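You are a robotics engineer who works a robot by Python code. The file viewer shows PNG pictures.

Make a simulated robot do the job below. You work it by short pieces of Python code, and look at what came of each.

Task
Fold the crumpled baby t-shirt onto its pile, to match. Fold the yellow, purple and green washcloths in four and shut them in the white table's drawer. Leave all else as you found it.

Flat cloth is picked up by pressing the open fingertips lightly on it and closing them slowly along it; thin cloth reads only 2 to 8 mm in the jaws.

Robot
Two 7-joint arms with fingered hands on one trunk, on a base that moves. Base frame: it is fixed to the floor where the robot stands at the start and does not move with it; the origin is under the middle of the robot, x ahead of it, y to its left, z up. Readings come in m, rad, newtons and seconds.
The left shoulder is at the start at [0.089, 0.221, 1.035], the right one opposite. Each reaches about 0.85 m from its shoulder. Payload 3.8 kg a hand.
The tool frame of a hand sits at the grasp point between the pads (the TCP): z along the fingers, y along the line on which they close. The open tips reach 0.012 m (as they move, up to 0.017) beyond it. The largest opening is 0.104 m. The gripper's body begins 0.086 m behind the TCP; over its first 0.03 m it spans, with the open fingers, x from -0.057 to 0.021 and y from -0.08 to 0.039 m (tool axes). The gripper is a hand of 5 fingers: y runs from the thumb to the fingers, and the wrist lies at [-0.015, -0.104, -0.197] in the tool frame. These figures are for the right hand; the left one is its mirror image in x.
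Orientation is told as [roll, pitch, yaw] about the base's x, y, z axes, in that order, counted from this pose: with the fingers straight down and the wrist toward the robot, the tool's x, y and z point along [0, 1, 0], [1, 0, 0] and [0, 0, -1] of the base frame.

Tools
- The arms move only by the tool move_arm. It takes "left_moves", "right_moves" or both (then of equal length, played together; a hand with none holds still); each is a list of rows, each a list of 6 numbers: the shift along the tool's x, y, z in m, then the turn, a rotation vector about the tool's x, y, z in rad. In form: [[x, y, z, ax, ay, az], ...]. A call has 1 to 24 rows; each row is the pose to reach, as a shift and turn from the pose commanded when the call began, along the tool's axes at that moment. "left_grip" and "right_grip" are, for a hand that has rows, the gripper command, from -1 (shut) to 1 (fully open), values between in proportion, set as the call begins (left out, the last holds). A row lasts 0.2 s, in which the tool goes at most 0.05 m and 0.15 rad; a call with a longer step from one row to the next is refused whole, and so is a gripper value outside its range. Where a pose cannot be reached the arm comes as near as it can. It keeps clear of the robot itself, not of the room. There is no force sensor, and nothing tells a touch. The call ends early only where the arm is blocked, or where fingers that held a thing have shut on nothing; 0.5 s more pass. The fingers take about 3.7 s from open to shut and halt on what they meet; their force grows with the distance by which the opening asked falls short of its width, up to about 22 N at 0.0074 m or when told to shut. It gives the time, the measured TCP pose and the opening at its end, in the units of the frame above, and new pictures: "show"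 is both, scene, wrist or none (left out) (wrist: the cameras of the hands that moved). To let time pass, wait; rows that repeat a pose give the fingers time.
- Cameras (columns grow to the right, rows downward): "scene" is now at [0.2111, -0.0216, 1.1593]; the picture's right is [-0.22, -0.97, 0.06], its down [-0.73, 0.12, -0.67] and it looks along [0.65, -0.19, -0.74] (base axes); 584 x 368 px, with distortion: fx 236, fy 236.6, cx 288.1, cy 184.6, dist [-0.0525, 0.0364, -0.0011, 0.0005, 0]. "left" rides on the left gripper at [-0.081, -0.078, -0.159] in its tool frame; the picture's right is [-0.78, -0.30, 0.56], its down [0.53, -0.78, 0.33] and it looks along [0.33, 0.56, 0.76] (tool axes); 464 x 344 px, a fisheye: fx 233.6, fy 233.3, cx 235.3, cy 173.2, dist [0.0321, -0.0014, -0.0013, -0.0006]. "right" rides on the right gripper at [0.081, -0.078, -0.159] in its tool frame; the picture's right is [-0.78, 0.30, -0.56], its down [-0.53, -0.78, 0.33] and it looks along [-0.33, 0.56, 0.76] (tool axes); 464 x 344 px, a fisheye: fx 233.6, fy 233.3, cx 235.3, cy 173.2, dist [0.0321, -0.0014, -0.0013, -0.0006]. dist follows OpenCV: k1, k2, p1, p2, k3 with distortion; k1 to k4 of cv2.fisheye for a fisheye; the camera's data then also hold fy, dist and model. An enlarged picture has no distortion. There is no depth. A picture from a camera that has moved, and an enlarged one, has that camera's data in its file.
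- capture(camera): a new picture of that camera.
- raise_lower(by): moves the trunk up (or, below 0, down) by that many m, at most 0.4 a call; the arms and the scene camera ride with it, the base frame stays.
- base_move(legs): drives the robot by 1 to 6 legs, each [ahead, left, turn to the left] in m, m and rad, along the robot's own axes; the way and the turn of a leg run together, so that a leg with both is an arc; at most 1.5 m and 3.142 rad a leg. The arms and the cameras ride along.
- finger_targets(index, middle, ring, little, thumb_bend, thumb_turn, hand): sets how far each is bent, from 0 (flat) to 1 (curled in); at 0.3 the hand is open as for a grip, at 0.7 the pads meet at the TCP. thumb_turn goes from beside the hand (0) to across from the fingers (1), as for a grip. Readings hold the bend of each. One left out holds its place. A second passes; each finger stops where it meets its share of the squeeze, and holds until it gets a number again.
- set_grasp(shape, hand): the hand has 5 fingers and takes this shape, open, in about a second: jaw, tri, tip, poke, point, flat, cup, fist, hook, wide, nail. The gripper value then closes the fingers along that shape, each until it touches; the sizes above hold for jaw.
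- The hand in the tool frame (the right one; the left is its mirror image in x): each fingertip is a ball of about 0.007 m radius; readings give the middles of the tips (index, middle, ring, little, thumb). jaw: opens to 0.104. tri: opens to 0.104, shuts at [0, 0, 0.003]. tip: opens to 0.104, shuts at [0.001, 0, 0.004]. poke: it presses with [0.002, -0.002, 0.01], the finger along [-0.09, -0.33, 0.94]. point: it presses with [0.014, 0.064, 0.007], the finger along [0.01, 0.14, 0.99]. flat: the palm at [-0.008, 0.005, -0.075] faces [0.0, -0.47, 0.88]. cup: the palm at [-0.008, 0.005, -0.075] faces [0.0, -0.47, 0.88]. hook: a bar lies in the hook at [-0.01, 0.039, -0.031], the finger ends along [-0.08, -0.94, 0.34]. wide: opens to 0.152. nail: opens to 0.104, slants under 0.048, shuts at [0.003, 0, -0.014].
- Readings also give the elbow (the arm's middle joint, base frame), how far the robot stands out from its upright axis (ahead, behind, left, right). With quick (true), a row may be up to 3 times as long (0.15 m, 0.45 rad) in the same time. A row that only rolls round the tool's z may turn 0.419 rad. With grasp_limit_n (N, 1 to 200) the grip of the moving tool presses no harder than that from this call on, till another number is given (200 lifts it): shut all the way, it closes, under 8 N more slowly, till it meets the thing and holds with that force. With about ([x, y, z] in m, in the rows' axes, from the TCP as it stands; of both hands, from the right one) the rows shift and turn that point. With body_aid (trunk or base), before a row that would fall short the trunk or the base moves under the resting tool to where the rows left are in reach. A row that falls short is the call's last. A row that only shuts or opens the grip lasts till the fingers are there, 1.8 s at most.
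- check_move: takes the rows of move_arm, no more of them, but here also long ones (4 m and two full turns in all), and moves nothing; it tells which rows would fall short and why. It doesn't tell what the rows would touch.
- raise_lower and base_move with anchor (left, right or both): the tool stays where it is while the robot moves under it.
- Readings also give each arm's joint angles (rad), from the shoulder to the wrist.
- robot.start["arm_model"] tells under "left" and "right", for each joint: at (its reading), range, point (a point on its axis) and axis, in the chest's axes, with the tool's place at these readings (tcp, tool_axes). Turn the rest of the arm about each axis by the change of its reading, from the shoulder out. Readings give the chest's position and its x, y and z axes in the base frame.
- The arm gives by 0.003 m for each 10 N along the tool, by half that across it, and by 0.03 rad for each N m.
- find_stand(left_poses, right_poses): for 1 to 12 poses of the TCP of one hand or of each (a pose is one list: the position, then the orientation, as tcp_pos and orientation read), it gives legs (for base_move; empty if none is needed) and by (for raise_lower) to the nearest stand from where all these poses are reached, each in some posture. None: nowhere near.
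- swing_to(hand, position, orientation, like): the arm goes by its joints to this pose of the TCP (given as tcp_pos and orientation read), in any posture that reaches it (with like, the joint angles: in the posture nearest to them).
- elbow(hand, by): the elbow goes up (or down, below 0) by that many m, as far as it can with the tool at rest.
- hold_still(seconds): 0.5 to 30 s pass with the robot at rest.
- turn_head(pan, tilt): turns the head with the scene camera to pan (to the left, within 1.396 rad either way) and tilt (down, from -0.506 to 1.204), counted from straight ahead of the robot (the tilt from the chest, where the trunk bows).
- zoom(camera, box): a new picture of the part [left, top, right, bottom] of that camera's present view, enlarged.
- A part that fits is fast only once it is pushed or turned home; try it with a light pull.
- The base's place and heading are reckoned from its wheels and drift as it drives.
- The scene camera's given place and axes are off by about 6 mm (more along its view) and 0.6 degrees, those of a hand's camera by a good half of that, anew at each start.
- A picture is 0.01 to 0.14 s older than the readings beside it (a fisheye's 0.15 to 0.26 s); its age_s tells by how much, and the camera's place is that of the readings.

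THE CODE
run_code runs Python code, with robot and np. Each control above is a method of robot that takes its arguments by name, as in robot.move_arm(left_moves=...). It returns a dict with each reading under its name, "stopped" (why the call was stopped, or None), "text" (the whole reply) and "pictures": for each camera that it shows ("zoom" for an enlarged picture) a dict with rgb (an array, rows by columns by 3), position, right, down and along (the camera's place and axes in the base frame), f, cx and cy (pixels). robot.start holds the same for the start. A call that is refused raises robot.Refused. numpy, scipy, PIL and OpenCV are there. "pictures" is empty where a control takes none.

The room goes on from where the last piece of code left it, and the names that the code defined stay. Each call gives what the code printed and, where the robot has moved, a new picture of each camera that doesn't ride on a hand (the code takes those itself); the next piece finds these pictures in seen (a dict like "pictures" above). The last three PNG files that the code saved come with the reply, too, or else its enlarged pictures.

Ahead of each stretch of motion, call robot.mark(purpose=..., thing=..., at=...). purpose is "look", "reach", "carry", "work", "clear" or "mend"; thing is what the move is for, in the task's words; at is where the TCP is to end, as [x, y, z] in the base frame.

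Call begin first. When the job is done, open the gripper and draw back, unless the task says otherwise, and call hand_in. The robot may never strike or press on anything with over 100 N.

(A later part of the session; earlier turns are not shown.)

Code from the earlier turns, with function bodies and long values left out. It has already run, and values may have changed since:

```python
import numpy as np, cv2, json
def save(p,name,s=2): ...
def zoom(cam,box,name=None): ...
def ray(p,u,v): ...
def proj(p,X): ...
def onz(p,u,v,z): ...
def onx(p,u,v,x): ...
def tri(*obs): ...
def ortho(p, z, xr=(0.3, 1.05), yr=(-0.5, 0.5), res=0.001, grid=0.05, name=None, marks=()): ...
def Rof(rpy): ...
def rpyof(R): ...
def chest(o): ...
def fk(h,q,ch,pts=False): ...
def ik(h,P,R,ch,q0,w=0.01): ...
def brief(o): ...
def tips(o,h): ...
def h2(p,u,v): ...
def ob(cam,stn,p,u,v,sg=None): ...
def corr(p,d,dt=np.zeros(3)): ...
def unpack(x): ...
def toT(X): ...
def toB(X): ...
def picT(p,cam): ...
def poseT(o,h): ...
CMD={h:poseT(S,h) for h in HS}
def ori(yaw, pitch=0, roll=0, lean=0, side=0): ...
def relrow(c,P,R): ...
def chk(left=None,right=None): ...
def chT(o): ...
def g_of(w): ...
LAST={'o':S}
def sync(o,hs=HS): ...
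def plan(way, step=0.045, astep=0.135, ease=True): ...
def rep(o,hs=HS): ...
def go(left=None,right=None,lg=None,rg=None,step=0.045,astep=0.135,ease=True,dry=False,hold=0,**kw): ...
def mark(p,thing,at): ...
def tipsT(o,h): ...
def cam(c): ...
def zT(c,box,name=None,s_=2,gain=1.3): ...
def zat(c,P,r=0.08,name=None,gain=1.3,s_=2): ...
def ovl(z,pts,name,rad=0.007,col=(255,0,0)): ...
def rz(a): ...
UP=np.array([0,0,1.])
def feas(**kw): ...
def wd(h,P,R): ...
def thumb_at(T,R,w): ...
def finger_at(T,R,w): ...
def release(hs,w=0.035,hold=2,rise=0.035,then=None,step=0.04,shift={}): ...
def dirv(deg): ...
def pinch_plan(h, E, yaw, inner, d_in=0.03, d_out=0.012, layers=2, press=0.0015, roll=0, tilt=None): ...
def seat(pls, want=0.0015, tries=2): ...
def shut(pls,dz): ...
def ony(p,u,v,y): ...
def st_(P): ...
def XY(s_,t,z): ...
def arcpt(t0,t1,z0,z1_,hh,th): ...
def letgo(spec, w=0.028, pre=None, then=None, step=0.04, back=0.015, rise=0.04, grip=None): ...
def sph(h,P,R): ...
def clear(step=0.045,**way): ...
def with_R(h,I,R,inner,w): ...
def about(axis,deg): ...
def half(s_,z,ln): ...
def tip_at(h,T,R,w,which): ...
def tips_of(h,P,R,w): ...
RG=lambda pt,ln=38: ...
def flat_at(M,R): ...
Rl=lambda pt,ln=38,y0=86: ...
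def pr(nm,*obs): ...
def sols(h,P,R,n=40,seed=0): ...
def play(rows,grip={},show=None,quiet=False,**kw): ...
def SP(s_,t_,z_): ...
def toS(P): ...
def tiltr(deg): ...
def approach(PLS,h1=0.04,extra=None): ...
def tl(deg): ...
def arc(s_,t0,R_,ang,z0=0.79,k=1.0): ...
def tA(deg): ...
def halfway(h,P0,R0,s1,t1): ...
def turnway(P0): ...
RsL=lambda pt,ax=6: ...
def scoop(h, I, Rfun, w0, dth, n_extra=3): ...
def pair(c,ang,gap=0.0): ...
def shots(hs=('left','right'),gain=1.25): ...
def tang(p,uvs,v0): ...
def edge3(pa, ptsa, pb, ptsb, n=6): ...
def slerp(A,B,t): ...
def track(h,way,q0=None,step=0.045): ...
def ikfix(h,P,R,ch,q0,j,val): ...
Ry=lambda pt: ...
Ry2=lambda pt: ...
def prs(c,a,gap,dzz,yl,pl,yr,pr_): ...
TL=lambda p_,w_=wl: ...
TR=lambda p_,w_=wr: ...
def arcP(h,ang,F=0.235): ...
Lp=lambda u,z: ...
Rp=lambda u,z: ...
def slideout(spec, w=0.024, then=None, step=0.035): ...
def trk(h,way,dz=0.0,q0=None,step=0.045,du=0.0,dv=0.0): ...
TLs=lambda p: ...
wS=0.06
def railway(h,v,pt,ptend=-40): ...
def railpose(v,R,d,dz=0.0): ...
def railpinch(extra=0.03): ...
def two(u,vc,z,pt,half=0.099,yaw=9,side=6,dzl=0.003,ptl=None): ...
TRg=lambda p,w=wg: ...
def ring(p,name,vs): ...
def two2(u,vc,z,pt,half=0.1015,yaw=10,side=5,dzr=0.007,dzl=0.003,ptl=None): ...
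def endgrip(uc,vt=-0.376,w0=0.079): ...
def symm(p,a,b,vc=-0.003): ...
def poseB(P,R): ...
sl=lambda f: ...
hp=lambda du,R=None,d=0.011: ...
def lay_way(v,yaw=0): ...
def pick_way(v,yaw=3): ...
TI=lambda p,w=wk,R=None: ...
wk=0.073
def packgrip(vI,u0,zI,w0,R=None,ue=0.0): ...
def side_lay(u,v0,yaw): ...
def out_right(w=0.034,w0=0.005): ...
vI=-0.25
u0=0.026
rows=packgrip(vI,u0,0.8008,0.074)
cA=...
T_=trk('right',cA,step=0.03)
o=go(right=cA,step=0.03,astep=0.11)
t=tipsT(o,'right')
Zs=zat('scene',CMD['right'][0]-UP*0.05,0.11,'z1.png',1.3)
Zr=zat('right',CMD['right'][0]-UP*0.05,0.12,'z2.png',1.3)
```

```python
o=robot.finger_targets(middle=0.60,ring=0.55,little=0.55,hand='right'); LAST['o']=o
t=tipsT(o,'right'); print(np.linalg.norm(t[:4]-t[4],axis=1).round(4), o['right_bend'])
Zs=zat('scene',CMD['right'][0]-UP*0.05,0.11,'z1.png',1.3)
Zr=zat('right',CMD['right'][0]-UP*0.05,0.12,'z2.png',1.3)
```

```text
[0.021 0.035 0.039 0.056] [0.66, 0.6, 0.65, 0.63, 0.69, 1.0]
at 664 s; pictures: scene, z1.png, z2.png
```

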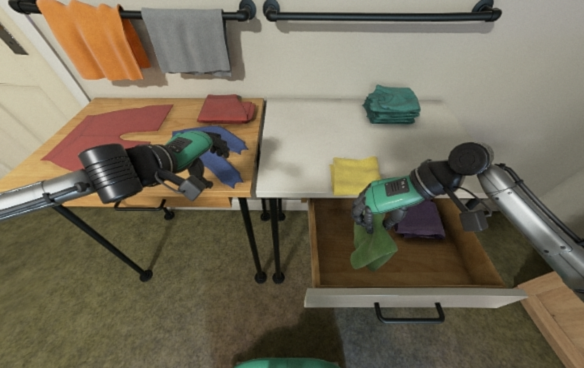

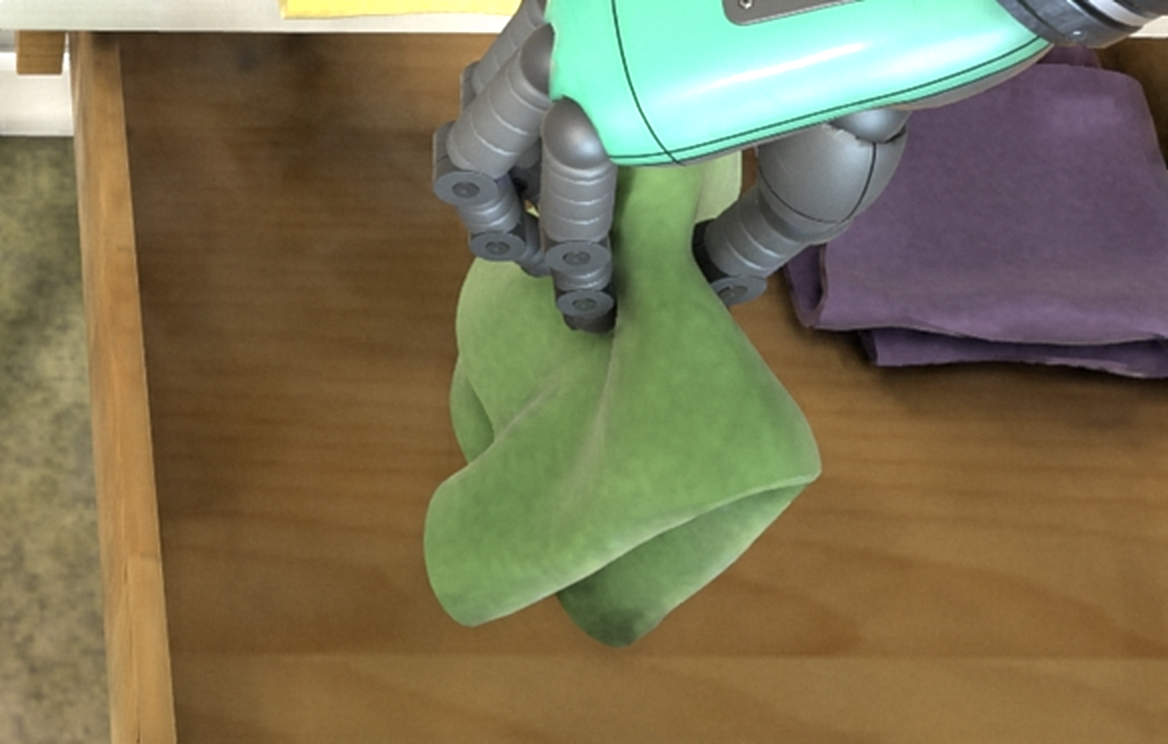

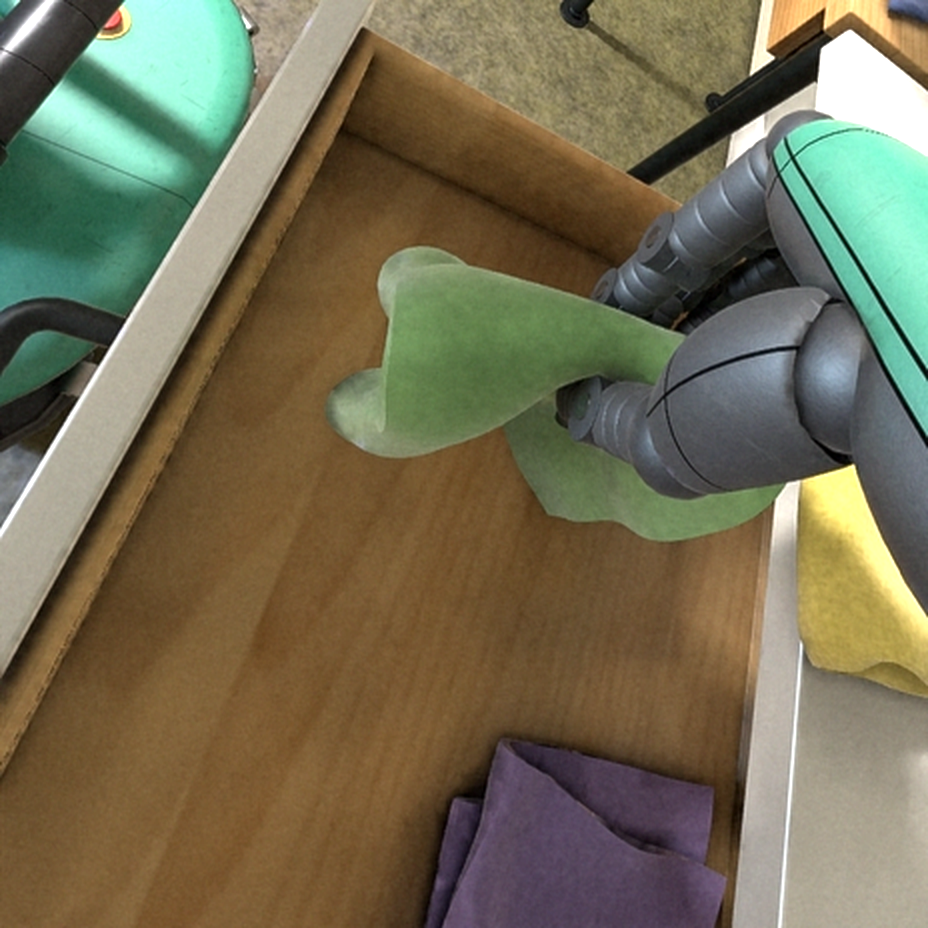

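```python
L_=side_lay(-0.141,0.142,85)
pre=[(np.array([-0.14,0.128,0.818]),ori(84,2)),(np.array([-0.141,0.148,0.802]),ori(85,0))]
assert feas(right=pre+L_)
o=go(right=pre+L_[:3],step=0.018)
Zs=zat('scene',CMD['right'][0]+np.array([0,0.03,-0.05]),0.11,'z1.png',1.4)
Zr=zat('right',CMD['right'][0]-UP*0.05,0.12,'z2.png',1.4)
```

```text
t 667.1 rows 12 q2 [[0.213, 0.731]]
  right T [-0.141  0.054  0.761] rpy [  0.  -13.9  84.9] err mm [-0.1  1.6  0.6] deg 0.2 open 0.0053
at 667 s; pictures: scene, z1.png, z2.png
```

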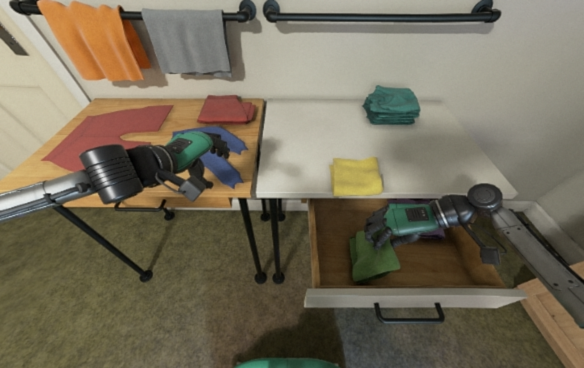

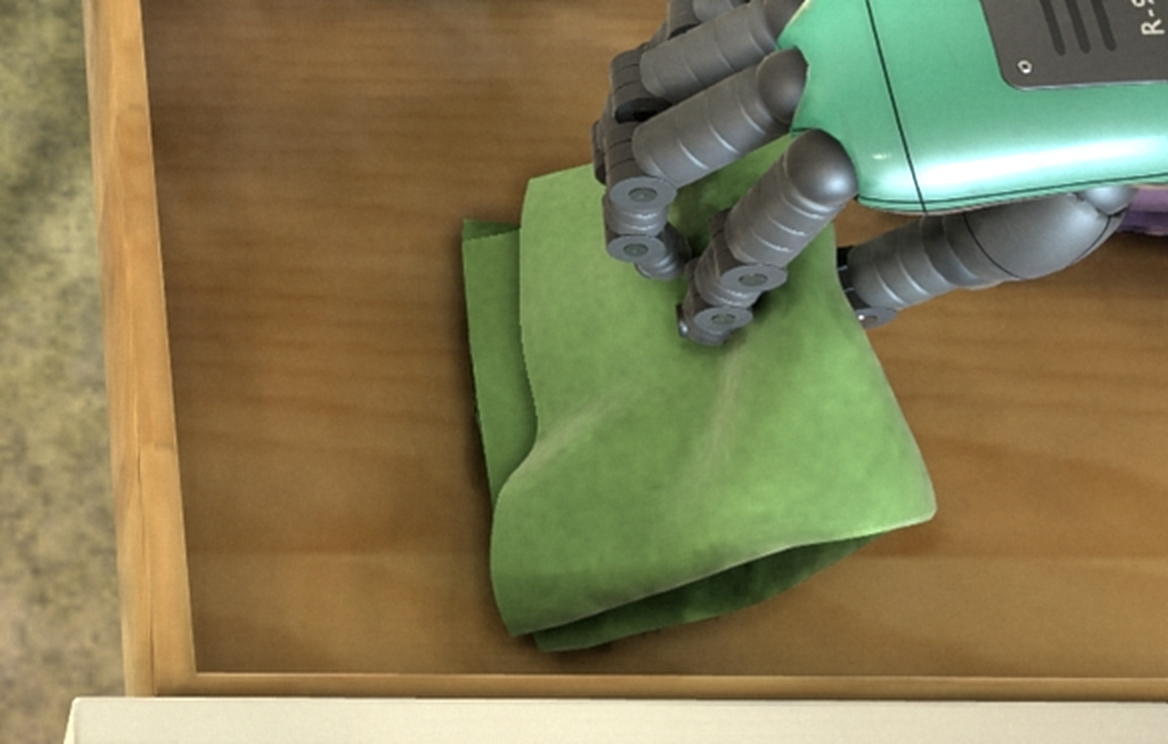

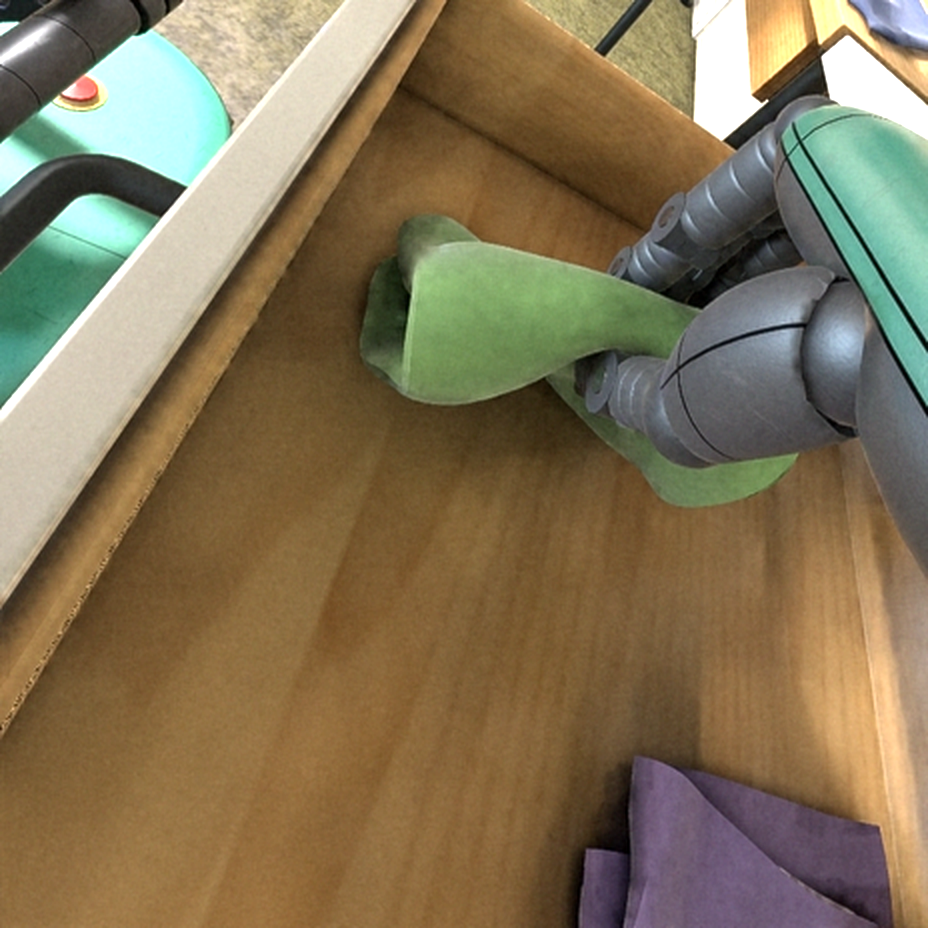

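```python
print(onz(Zs,540,650,0.68).round(3),onz(Zs,465,222,0.675).round(3))
o=go(right=L_[3:],step=0.018)
print(tipsT(o,'right').round(3))
Zs=zat('scene',CMD['right'][0]+np.array([0,0.03,-0.02]),0.11,'z1.png',1.4)
Zr=zat('right',CMD['right'][0],0.11,'z2.png',1.5)
```

```text
[-0.206  0.1    0.68 ] [-0.075  0.096  0.675]
t 669.0 rows 7 q2 [[0.328, 0.651]]
  right T [-0.14  -0.031  0.702] rpy [ -0.2 -30.7  84.9] err mm [0.8 2.  0.9] deg 0.4 open 0.0053
[[-0.144 -0.019  0.702]
 [-0.127 -0.013  0.709]
 [-0.111 -0.01   0.716]
 [-0.097 -0.017  0.728]
 [-0.141 -0.038  0.694]]
at 669 s; pictures: scene, z1.png, z2.png
```

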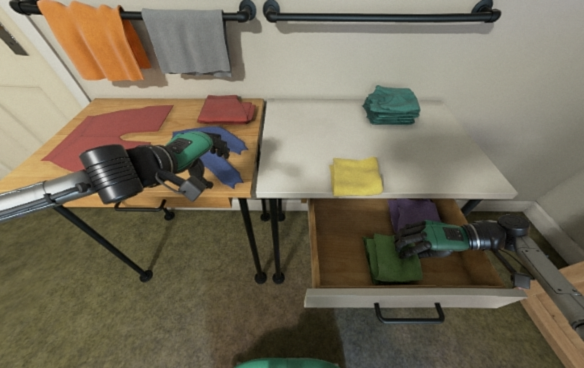

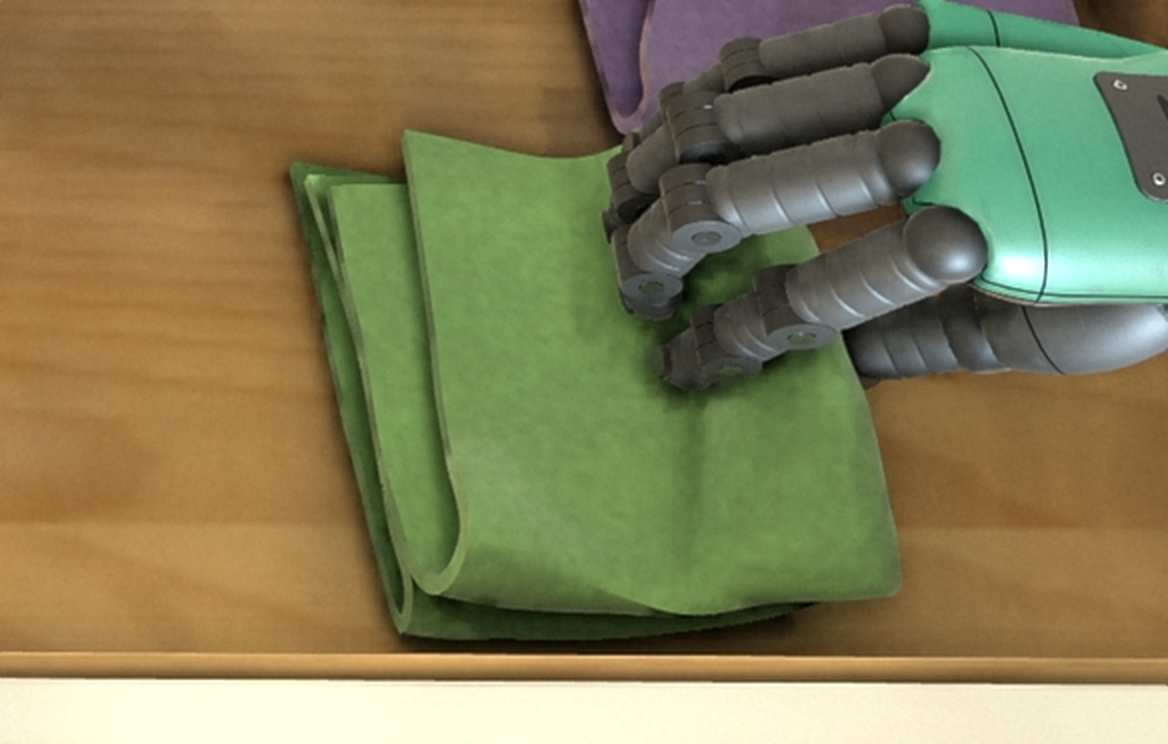

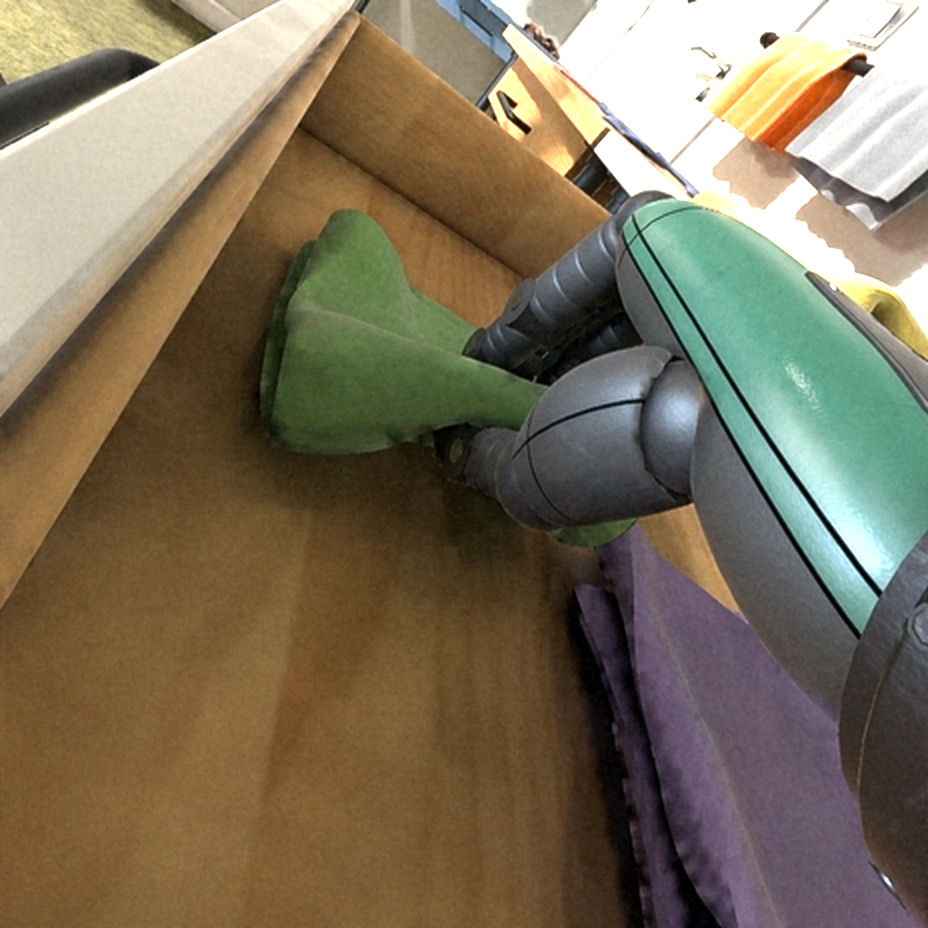

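```python
rows=out_right()
print(chk(right=rows)[:30], [r[0].round(3) for r in rows][-3:])
mark('clear','green washcloth',rows[-1][0])
o=play({'right':rows},{'right':0.034},grasp_limit_n=200)
Zs=zat('scene',[-0.14,0.0,0.68],0.13,'z1.png',1.4)
Zr=zat('right',[-0.14,0.0,0.68],0.11,'z2.png',1.5)
```

```text
every row is in reach
right fi [array([-0.143, -0.056,  0.716]), array([-0.144, -0.064,  0.732]), array([-0.144, -0.062,  0.753])]
t 671.4 rows 9 q2 [[0.29, 0.733]]
  right T [-0.144 -0.06   0.754] rpy [ -0.1 -31.   84.9] err mm [-0.4  2.2  0.5] deg 0.2 open 0.0333
at 671 s; pictures: scene, z1.png, z2.png
```

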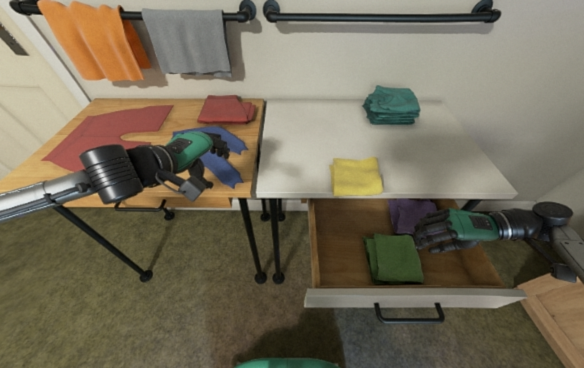

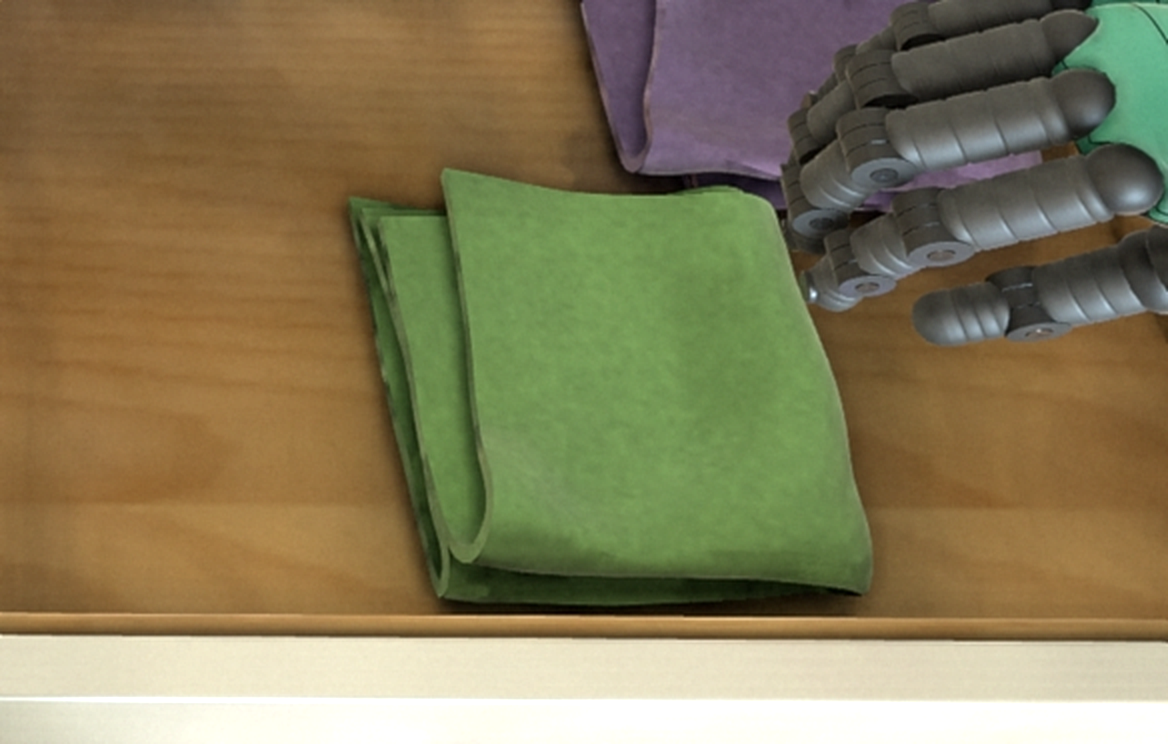

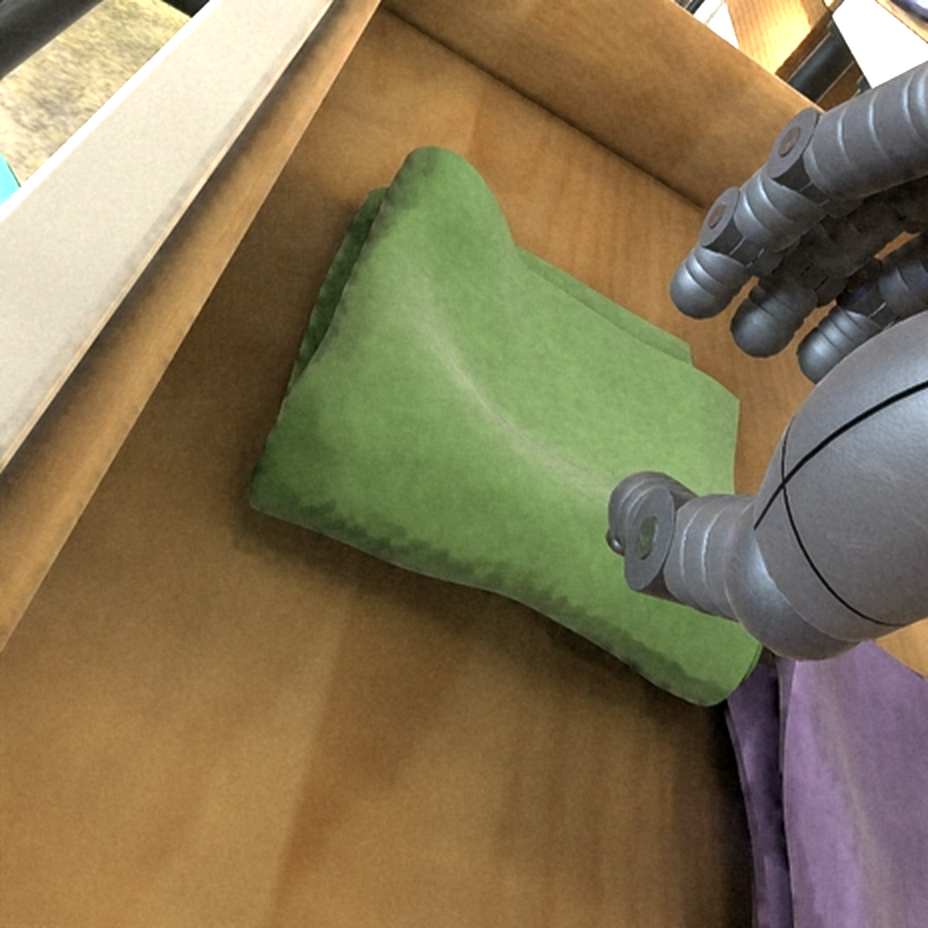

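```python
pr('F1F2',(Zs,865,592),(Zr,252,505))
pr('topcorner',(Zs,445,170),(Zr,738,400))
pr('F2far',(Zs,765,200),(Zr,722,700))
pr('F1 loop top',(Zs,485,520),(Zr,440,150))
for nm,(x,y,z_) in dict(FLb=(440,597,0.68),BLb=(350,199,0.675),purpFL=(632,170,0.685),purp2=(690,186,0.675),wall=(600,614,0.74)).items(): print(nm,onz(Zs,x,y,z_).round(3))
for nm,(x,y,z_) in dict(wall1=(190,290,0.672),wall2=(40,590,0.672),purp=(725,705,0.677),purp2=(752,900,0.677)).items(): print(nm,onz(Zr,x,y,z_).round(3))
```

```text
F1F2 [-0.204 -0.063  0.679] [2.9 2.9]
topcorner [-0.071  0.031  0.693] [3.1 3.1]
F2far [-0.083 -0.074  0.686] [0.8 0.8]
F1 loop top [-0.194  0.054  0.707] [1.6 1.6]
FLb [-0.208  0.063  0.68 ]
BLb [-0.075  0.06   0.675]
purpFL [-0.07  -0.034  0.685]
purp2 [-0.071 -0.057  0.675]
wall [-0.232  0.044  0.74 ]
wall1 [-0.23  -0.004  0.672]
wall2 [-0.227 -0.087  0.672]
purp [-0.075 -0.068  0.677]
purp2 [-0.074 -0.111  0.677]
at 671 s; pictures: none, as the robot has not moved
```

```python
Rs=ori(88,0,lean=8)
w1=[(np.array([-0.142,-0.025,0.752]),ori(87,-12,lean=5)),(np.array([-0.141,-0.005,0.722]),Rs),(np.array([-0.141,-0.005,0.6925]),Rs)]
w2=[(np.array([-0.153,-0.022,0.6925]),Rs),(np.array([-0.156,-0.06,0.6925]),Rs),(np.array([-0.156,-0.119,0.6925]),Rs)]
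assert feas(right=w1+w2); print(trk('right',w1+w2)[::2].round(2))
mark('reach','green washcloth',w1[-1][0])
o=go(right=w1,rg=wS,step=0.025)
print(tipsT(o,'right').round(3))
Zr=zat('right',[-0.14,0.0,0.68],0.11,'z2.png',1.5)
```

```text
[[ 0.26  0.74 -0.    1.24  1.86 -1.64 -1.76  0.    0.  ]
 [ 0.17  0.79 -0.03  1.55  1.67 -1.47 -1.61  0.    0.  ]
 [ 0.14  0.78 -0.15  1.71  1.4  -1.32 -1.48  0.    0.  ]
 [ 0.07  0.81 -0.08  1.59  1.47 -1.32 -1.65  0.    0.  ]
 [ 0.1   0.86 -0.02  1.43  1.54 -1.39 -1.8   0.    0.  ]]
t 673.1 rows 7 q2 [[0.155, 0.778]]
  right T [-0.141 -0.003  0.693] rpy [-7.8 -0.2 88.2] err mm [0.3 1.8 0.9] deg 0.3 open 0.0596
[[-0.145  0.034  0.688]
 [-0.128  0.034  0.691]
 [-0.113  0.034  0.698]
 [-0.099  0.034  0.711]
 [-0.142 -0.041  0.69 ]]
at 673 s; pictures: scene, z2.png
```

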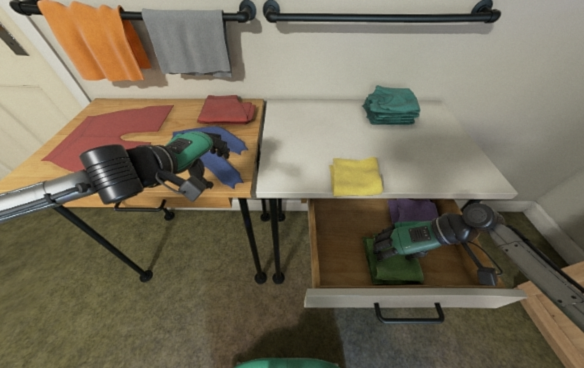

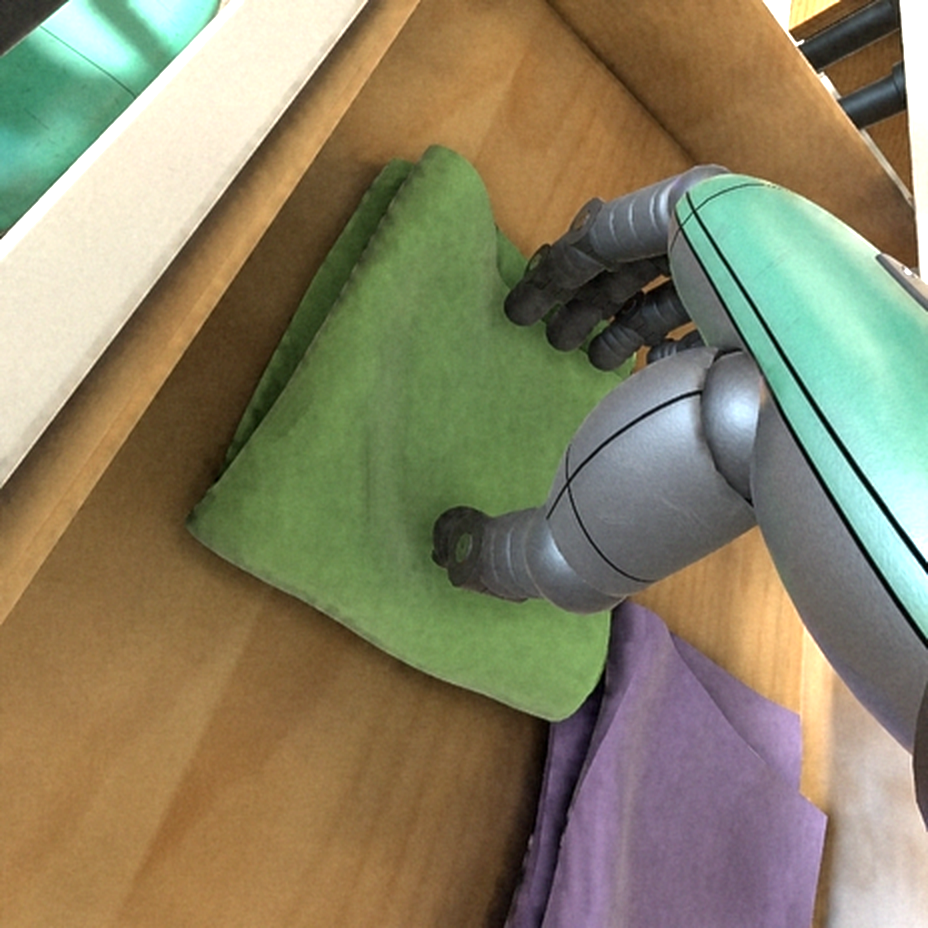

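```python
zq=0.691
w2=[(np.array([-0.143,-0.006,zq]),Rs),(np.array([-0.154,-0.02,zq]),Rs),(np.array([-0.157,-0.06,zq]),Rs),(np.array([-0.157,-0.119,zq]),Rs)]
mark('carry','green washcloth',w2[-1][0])
rows=[w2[0]]; CM=CMD['right']; CMD['right']=w2[0]; rows+=plan({'right':w2[1:3]},0.015)['right']; CMD['right']=CM
o=play({'right':rows})
Zr=zat('right',[-0.14,-0.07,0.68],0.11,'z2.png',1.5)
Zs=zat('scene',[-0.13,-0.07,0.68],0.13,'z1.png',1.4)
```

```text
t 674.7 rows 6 q2 [[0.068, 0.848]]
  right T [-0.156 -0.057  0.692] rpy [-8.1 -0.4 88.1] err mm [0.5 3.1 1.4] deg 0.2 open 0.0594
at 675 s; pictures: scene, z2.png, z1.png
```

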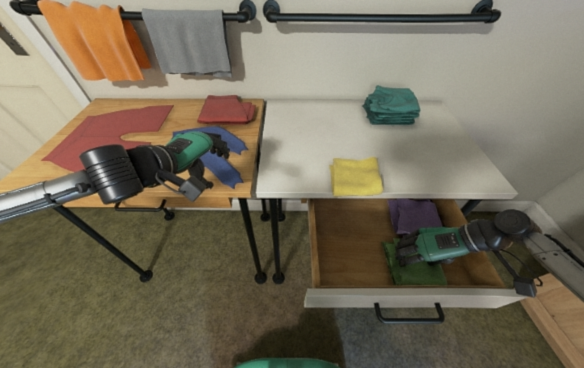

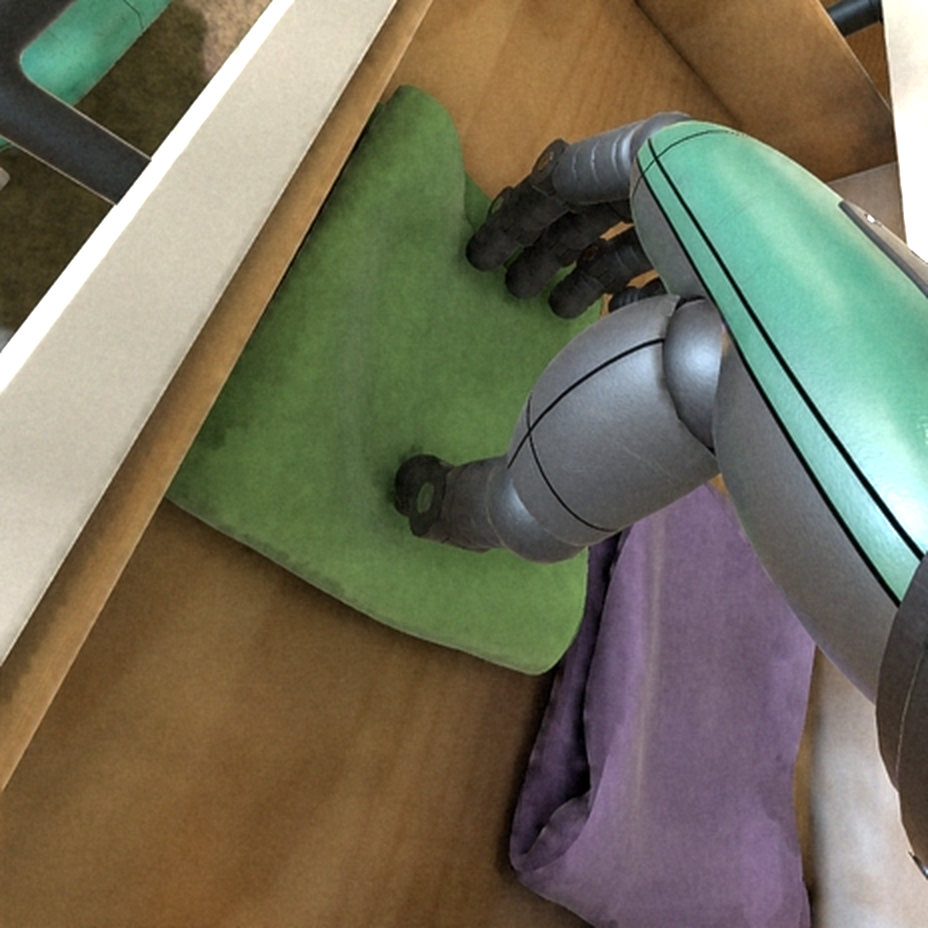

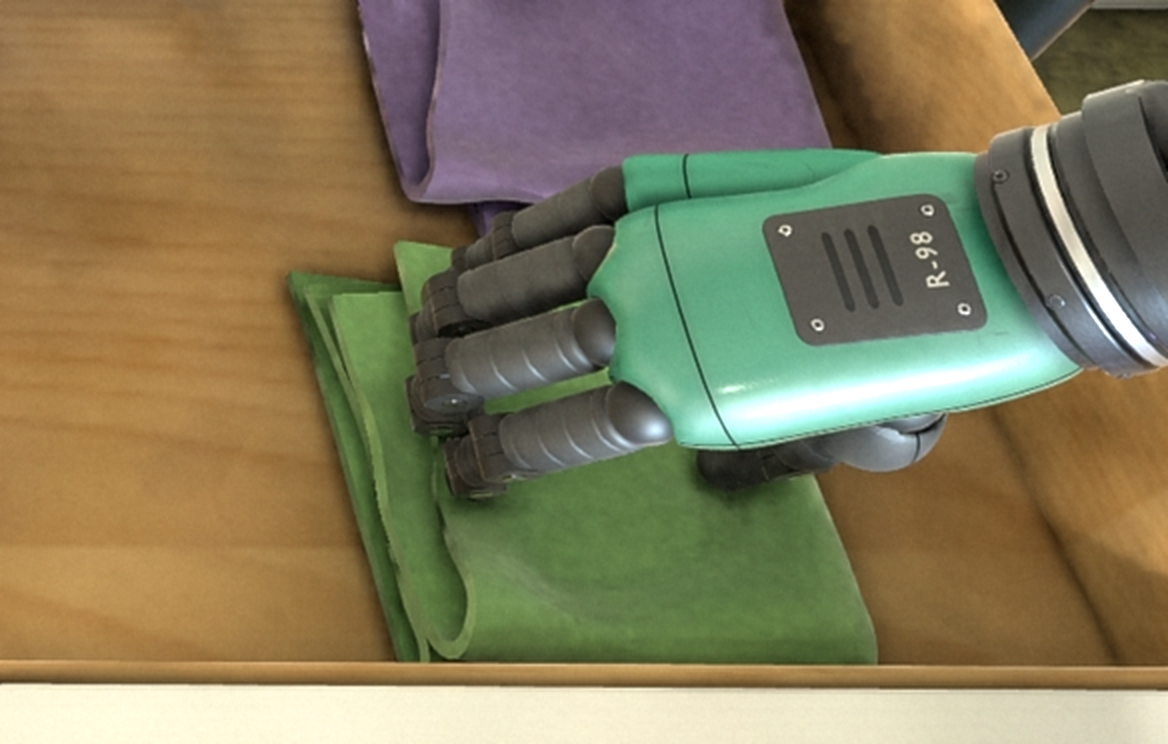

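```python
o=go(right=[(np.array([-0.157,-0.118,zq]),Rs)],step=0.017)
Zr=zat('right',[-0.14,-0.12,0.68],0.11,'z2.png',1.5)
if o['right_opening']>0.055:
    yA=[(np.array([-0.158,-0.116,0.72]),Rs),(np.array([-0.15,-0.085,0.775]),ori(70,-8,lean=5)),(np.array([-0.115,0.02,0.815]),ori(33,-24)),TI([-0.03,0.094,0.848])]
    assert feas(right=yA); print(trk('right',yA)[::3].round(2)); clear(right=yA)
    mark('reach','yellow washcloth',TI([0.025,0.094,0.804])[0])
    rows=plan({'right':yA},0.04)['right']
    o=play({'right':rows})
    Zs=zat('scene',[0.03,0.09,0.8],0.11,'z1.png',1.0)
    Zr=zat('right',[0.02,0.10,0.80],0.11,'z3.png',0.9)
```

```text
t 676.1 rows 5 q2 [[0.098, 0.883]]
  right T [-0.157 -0.115  0.692] rpy [-8.  -0.3 88.2] err mm [0.  3.3 0.9] deg 0.2 open 0.0599
[[ 0.07  0.91 -0.02  1.49  1.59 -1.37 -1.76  0.    0.  ]
 [-0.1   0.89  0.2   1.71  1.68 -1.28 -1.39  0.    0.  ]
 [-0.24  0.73  0.28  1.98  1.5  -0.99 -0.98  0.    0.  ]
 [-0.27  0.45  0.2   2.19  0.98 -0.78 -0.53  0.    0.  ]
 [-0.24 -0.09  0.06  2.23  0.3  -0.63 -0.37  0.    0.  ]]
hands 0.215 13 [5, 5] rail/cloths (0.385, 13, 1) table (-0.055, 0, 9) rows 14
t 679.4 rows 14 q2 [[-0.239, -0.033]]
  right T [-0.066  0.089  0.827] rpy [  0.1 -35.8   2.9] err mm [0.2 2.7 0.8] deg 0.2 open 0.0603
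at 679 s; pictures: scene, z2.png, z1.png, z3.png
```

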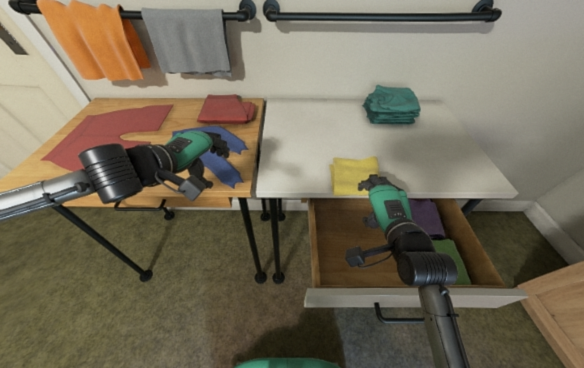

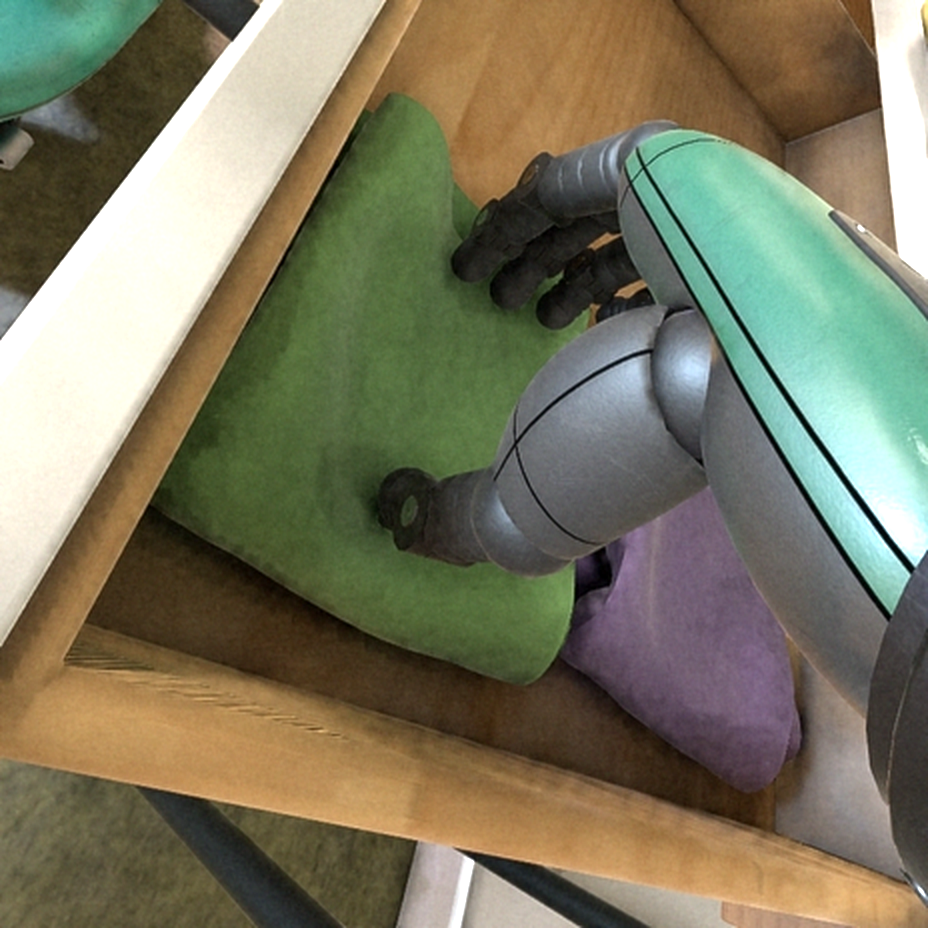

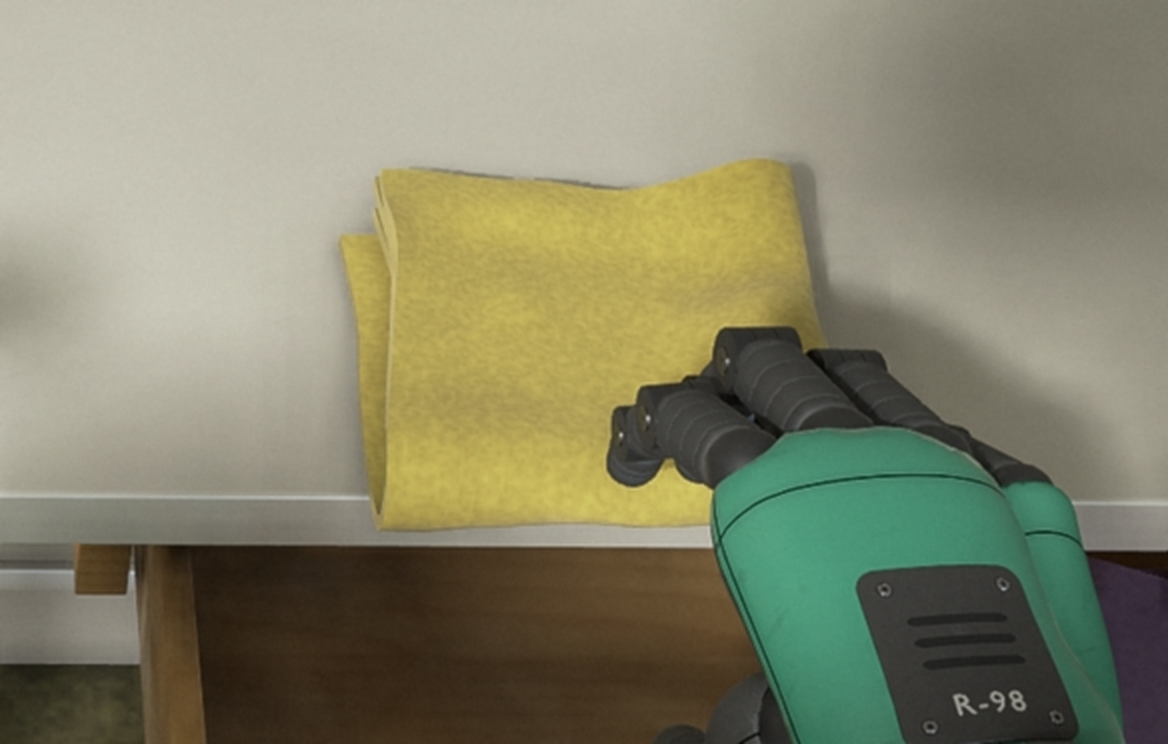

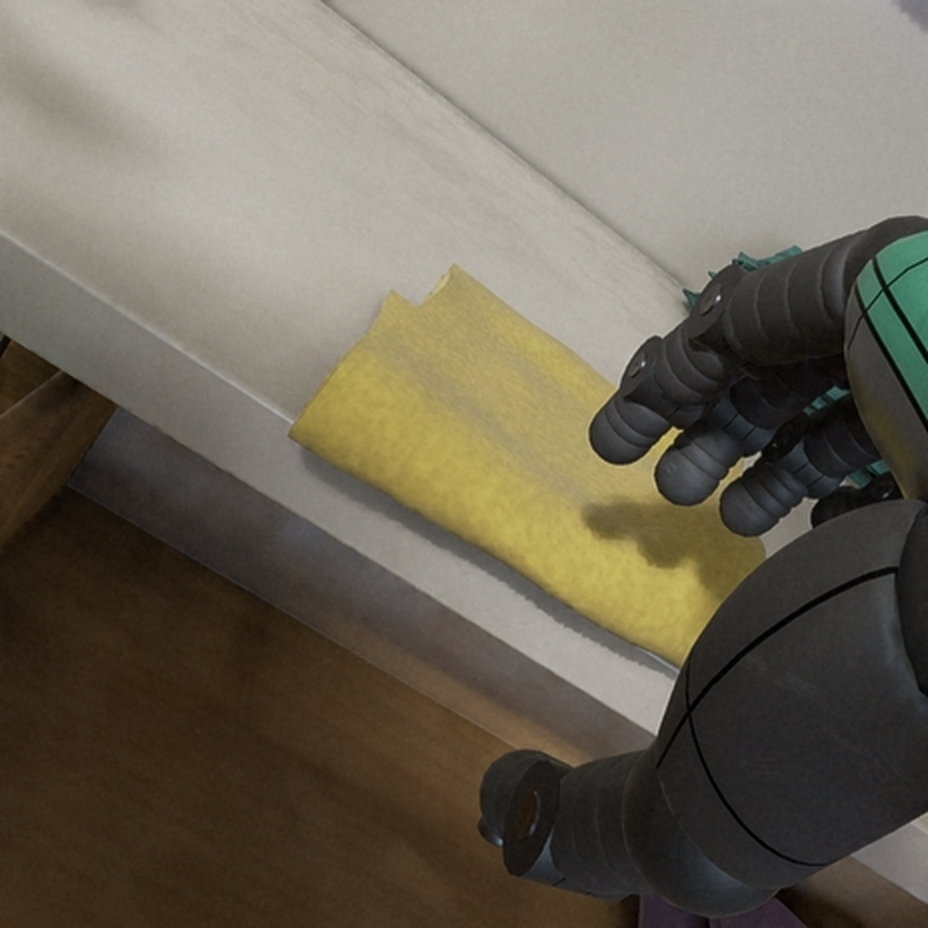

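```python
pr('apexL',(Zs,380,527),(Zr,290,435))
pr('topcorner',(Zs,383,170),(Zr,455,265))
pr('botcorner',(Zs,341,236),(Zr,392,290))
print(onz(Zs,700,526,0.79).round(3),onz(Zs,790,165,0.81).round(3),onz(Zs,100,497,0.787).round(3), onz(Zr,100,290,0.787).round(3),onz(Zr,660,662,0.787).round(3))
print(tipsT(o,'right').round(3))
shots(('left',),1.0)
```

```text
apexL [-0.02   0.152  0.793] [2.5 2.5]
topcorner [0.106 0.136 0.811] [3.6 3.6]
botcorner [0.093 0.148 0.795] [3.5 3.5]
[-0.019  0.064  0.79 ] [0.108 0.013 0.81 ] [-0.005  0.231  0.787] [0.004 0.202 0.787] [-0.006  0.035  0.787]
[[-0.034  0.096  0.845]
 [-0.034  0.079  0.846]
 [-0.034  0.063  0.85 ]
 [-0.039  0.047  0.859]
 [-0.095  0.087  0.802]]
at 679 s; pictures: left.png
```

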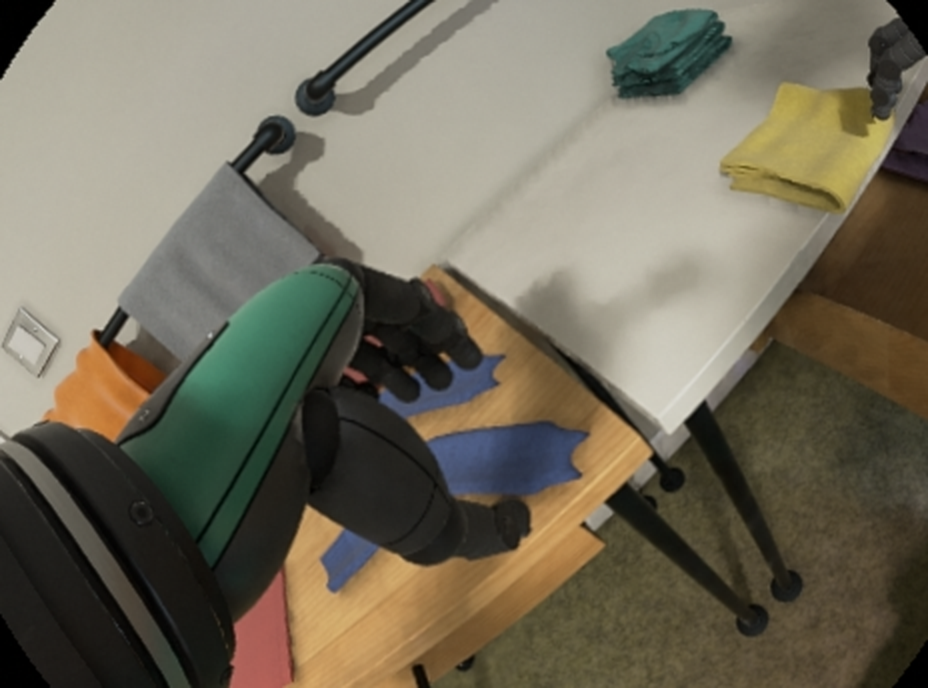

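```python
vI=0.090; u0=0.023
yB=[TI([0.015,vI+0.001,0.842]),TI([0.034,vI,0.826]),TI([0.030,vI,0.812]),TI([u0,vI,0.8012])]
assert feas(right=yB)
o=go(right=yB,rg=wk,step=0.02)
print(tipsT(o,'right').round(4))
Zs=zat('scene',[0.03,0.09,0.8],0.11,'z1.png',1.0)
Zr=zat('right',[0.0,0.09,0.79],0.09,'z2.png',1.0)
Zl=zat('left',[0.04,0.1,0.80],0.1,'z3.png',1.0)
```

```text
t 681.1 rows 6 q2 [[-0.056, 0.178]]
  right T [-0.013  0.084  0.782] rpy [  0.1 -36.2   3.2] err mm [0.8 1.9 2.4] deg 0.3 open 0.0736
[[ 0.026  0.092  0.805]
 [ 0.028  0.076  0.805]
 [ 0.025  0.06   0.808]
 [ 0.018  0.043  0.818]
 [-0.046  0.083  0.753]]
at 681 s; pictures: scene, z1.png, z2.png, z3.png
```

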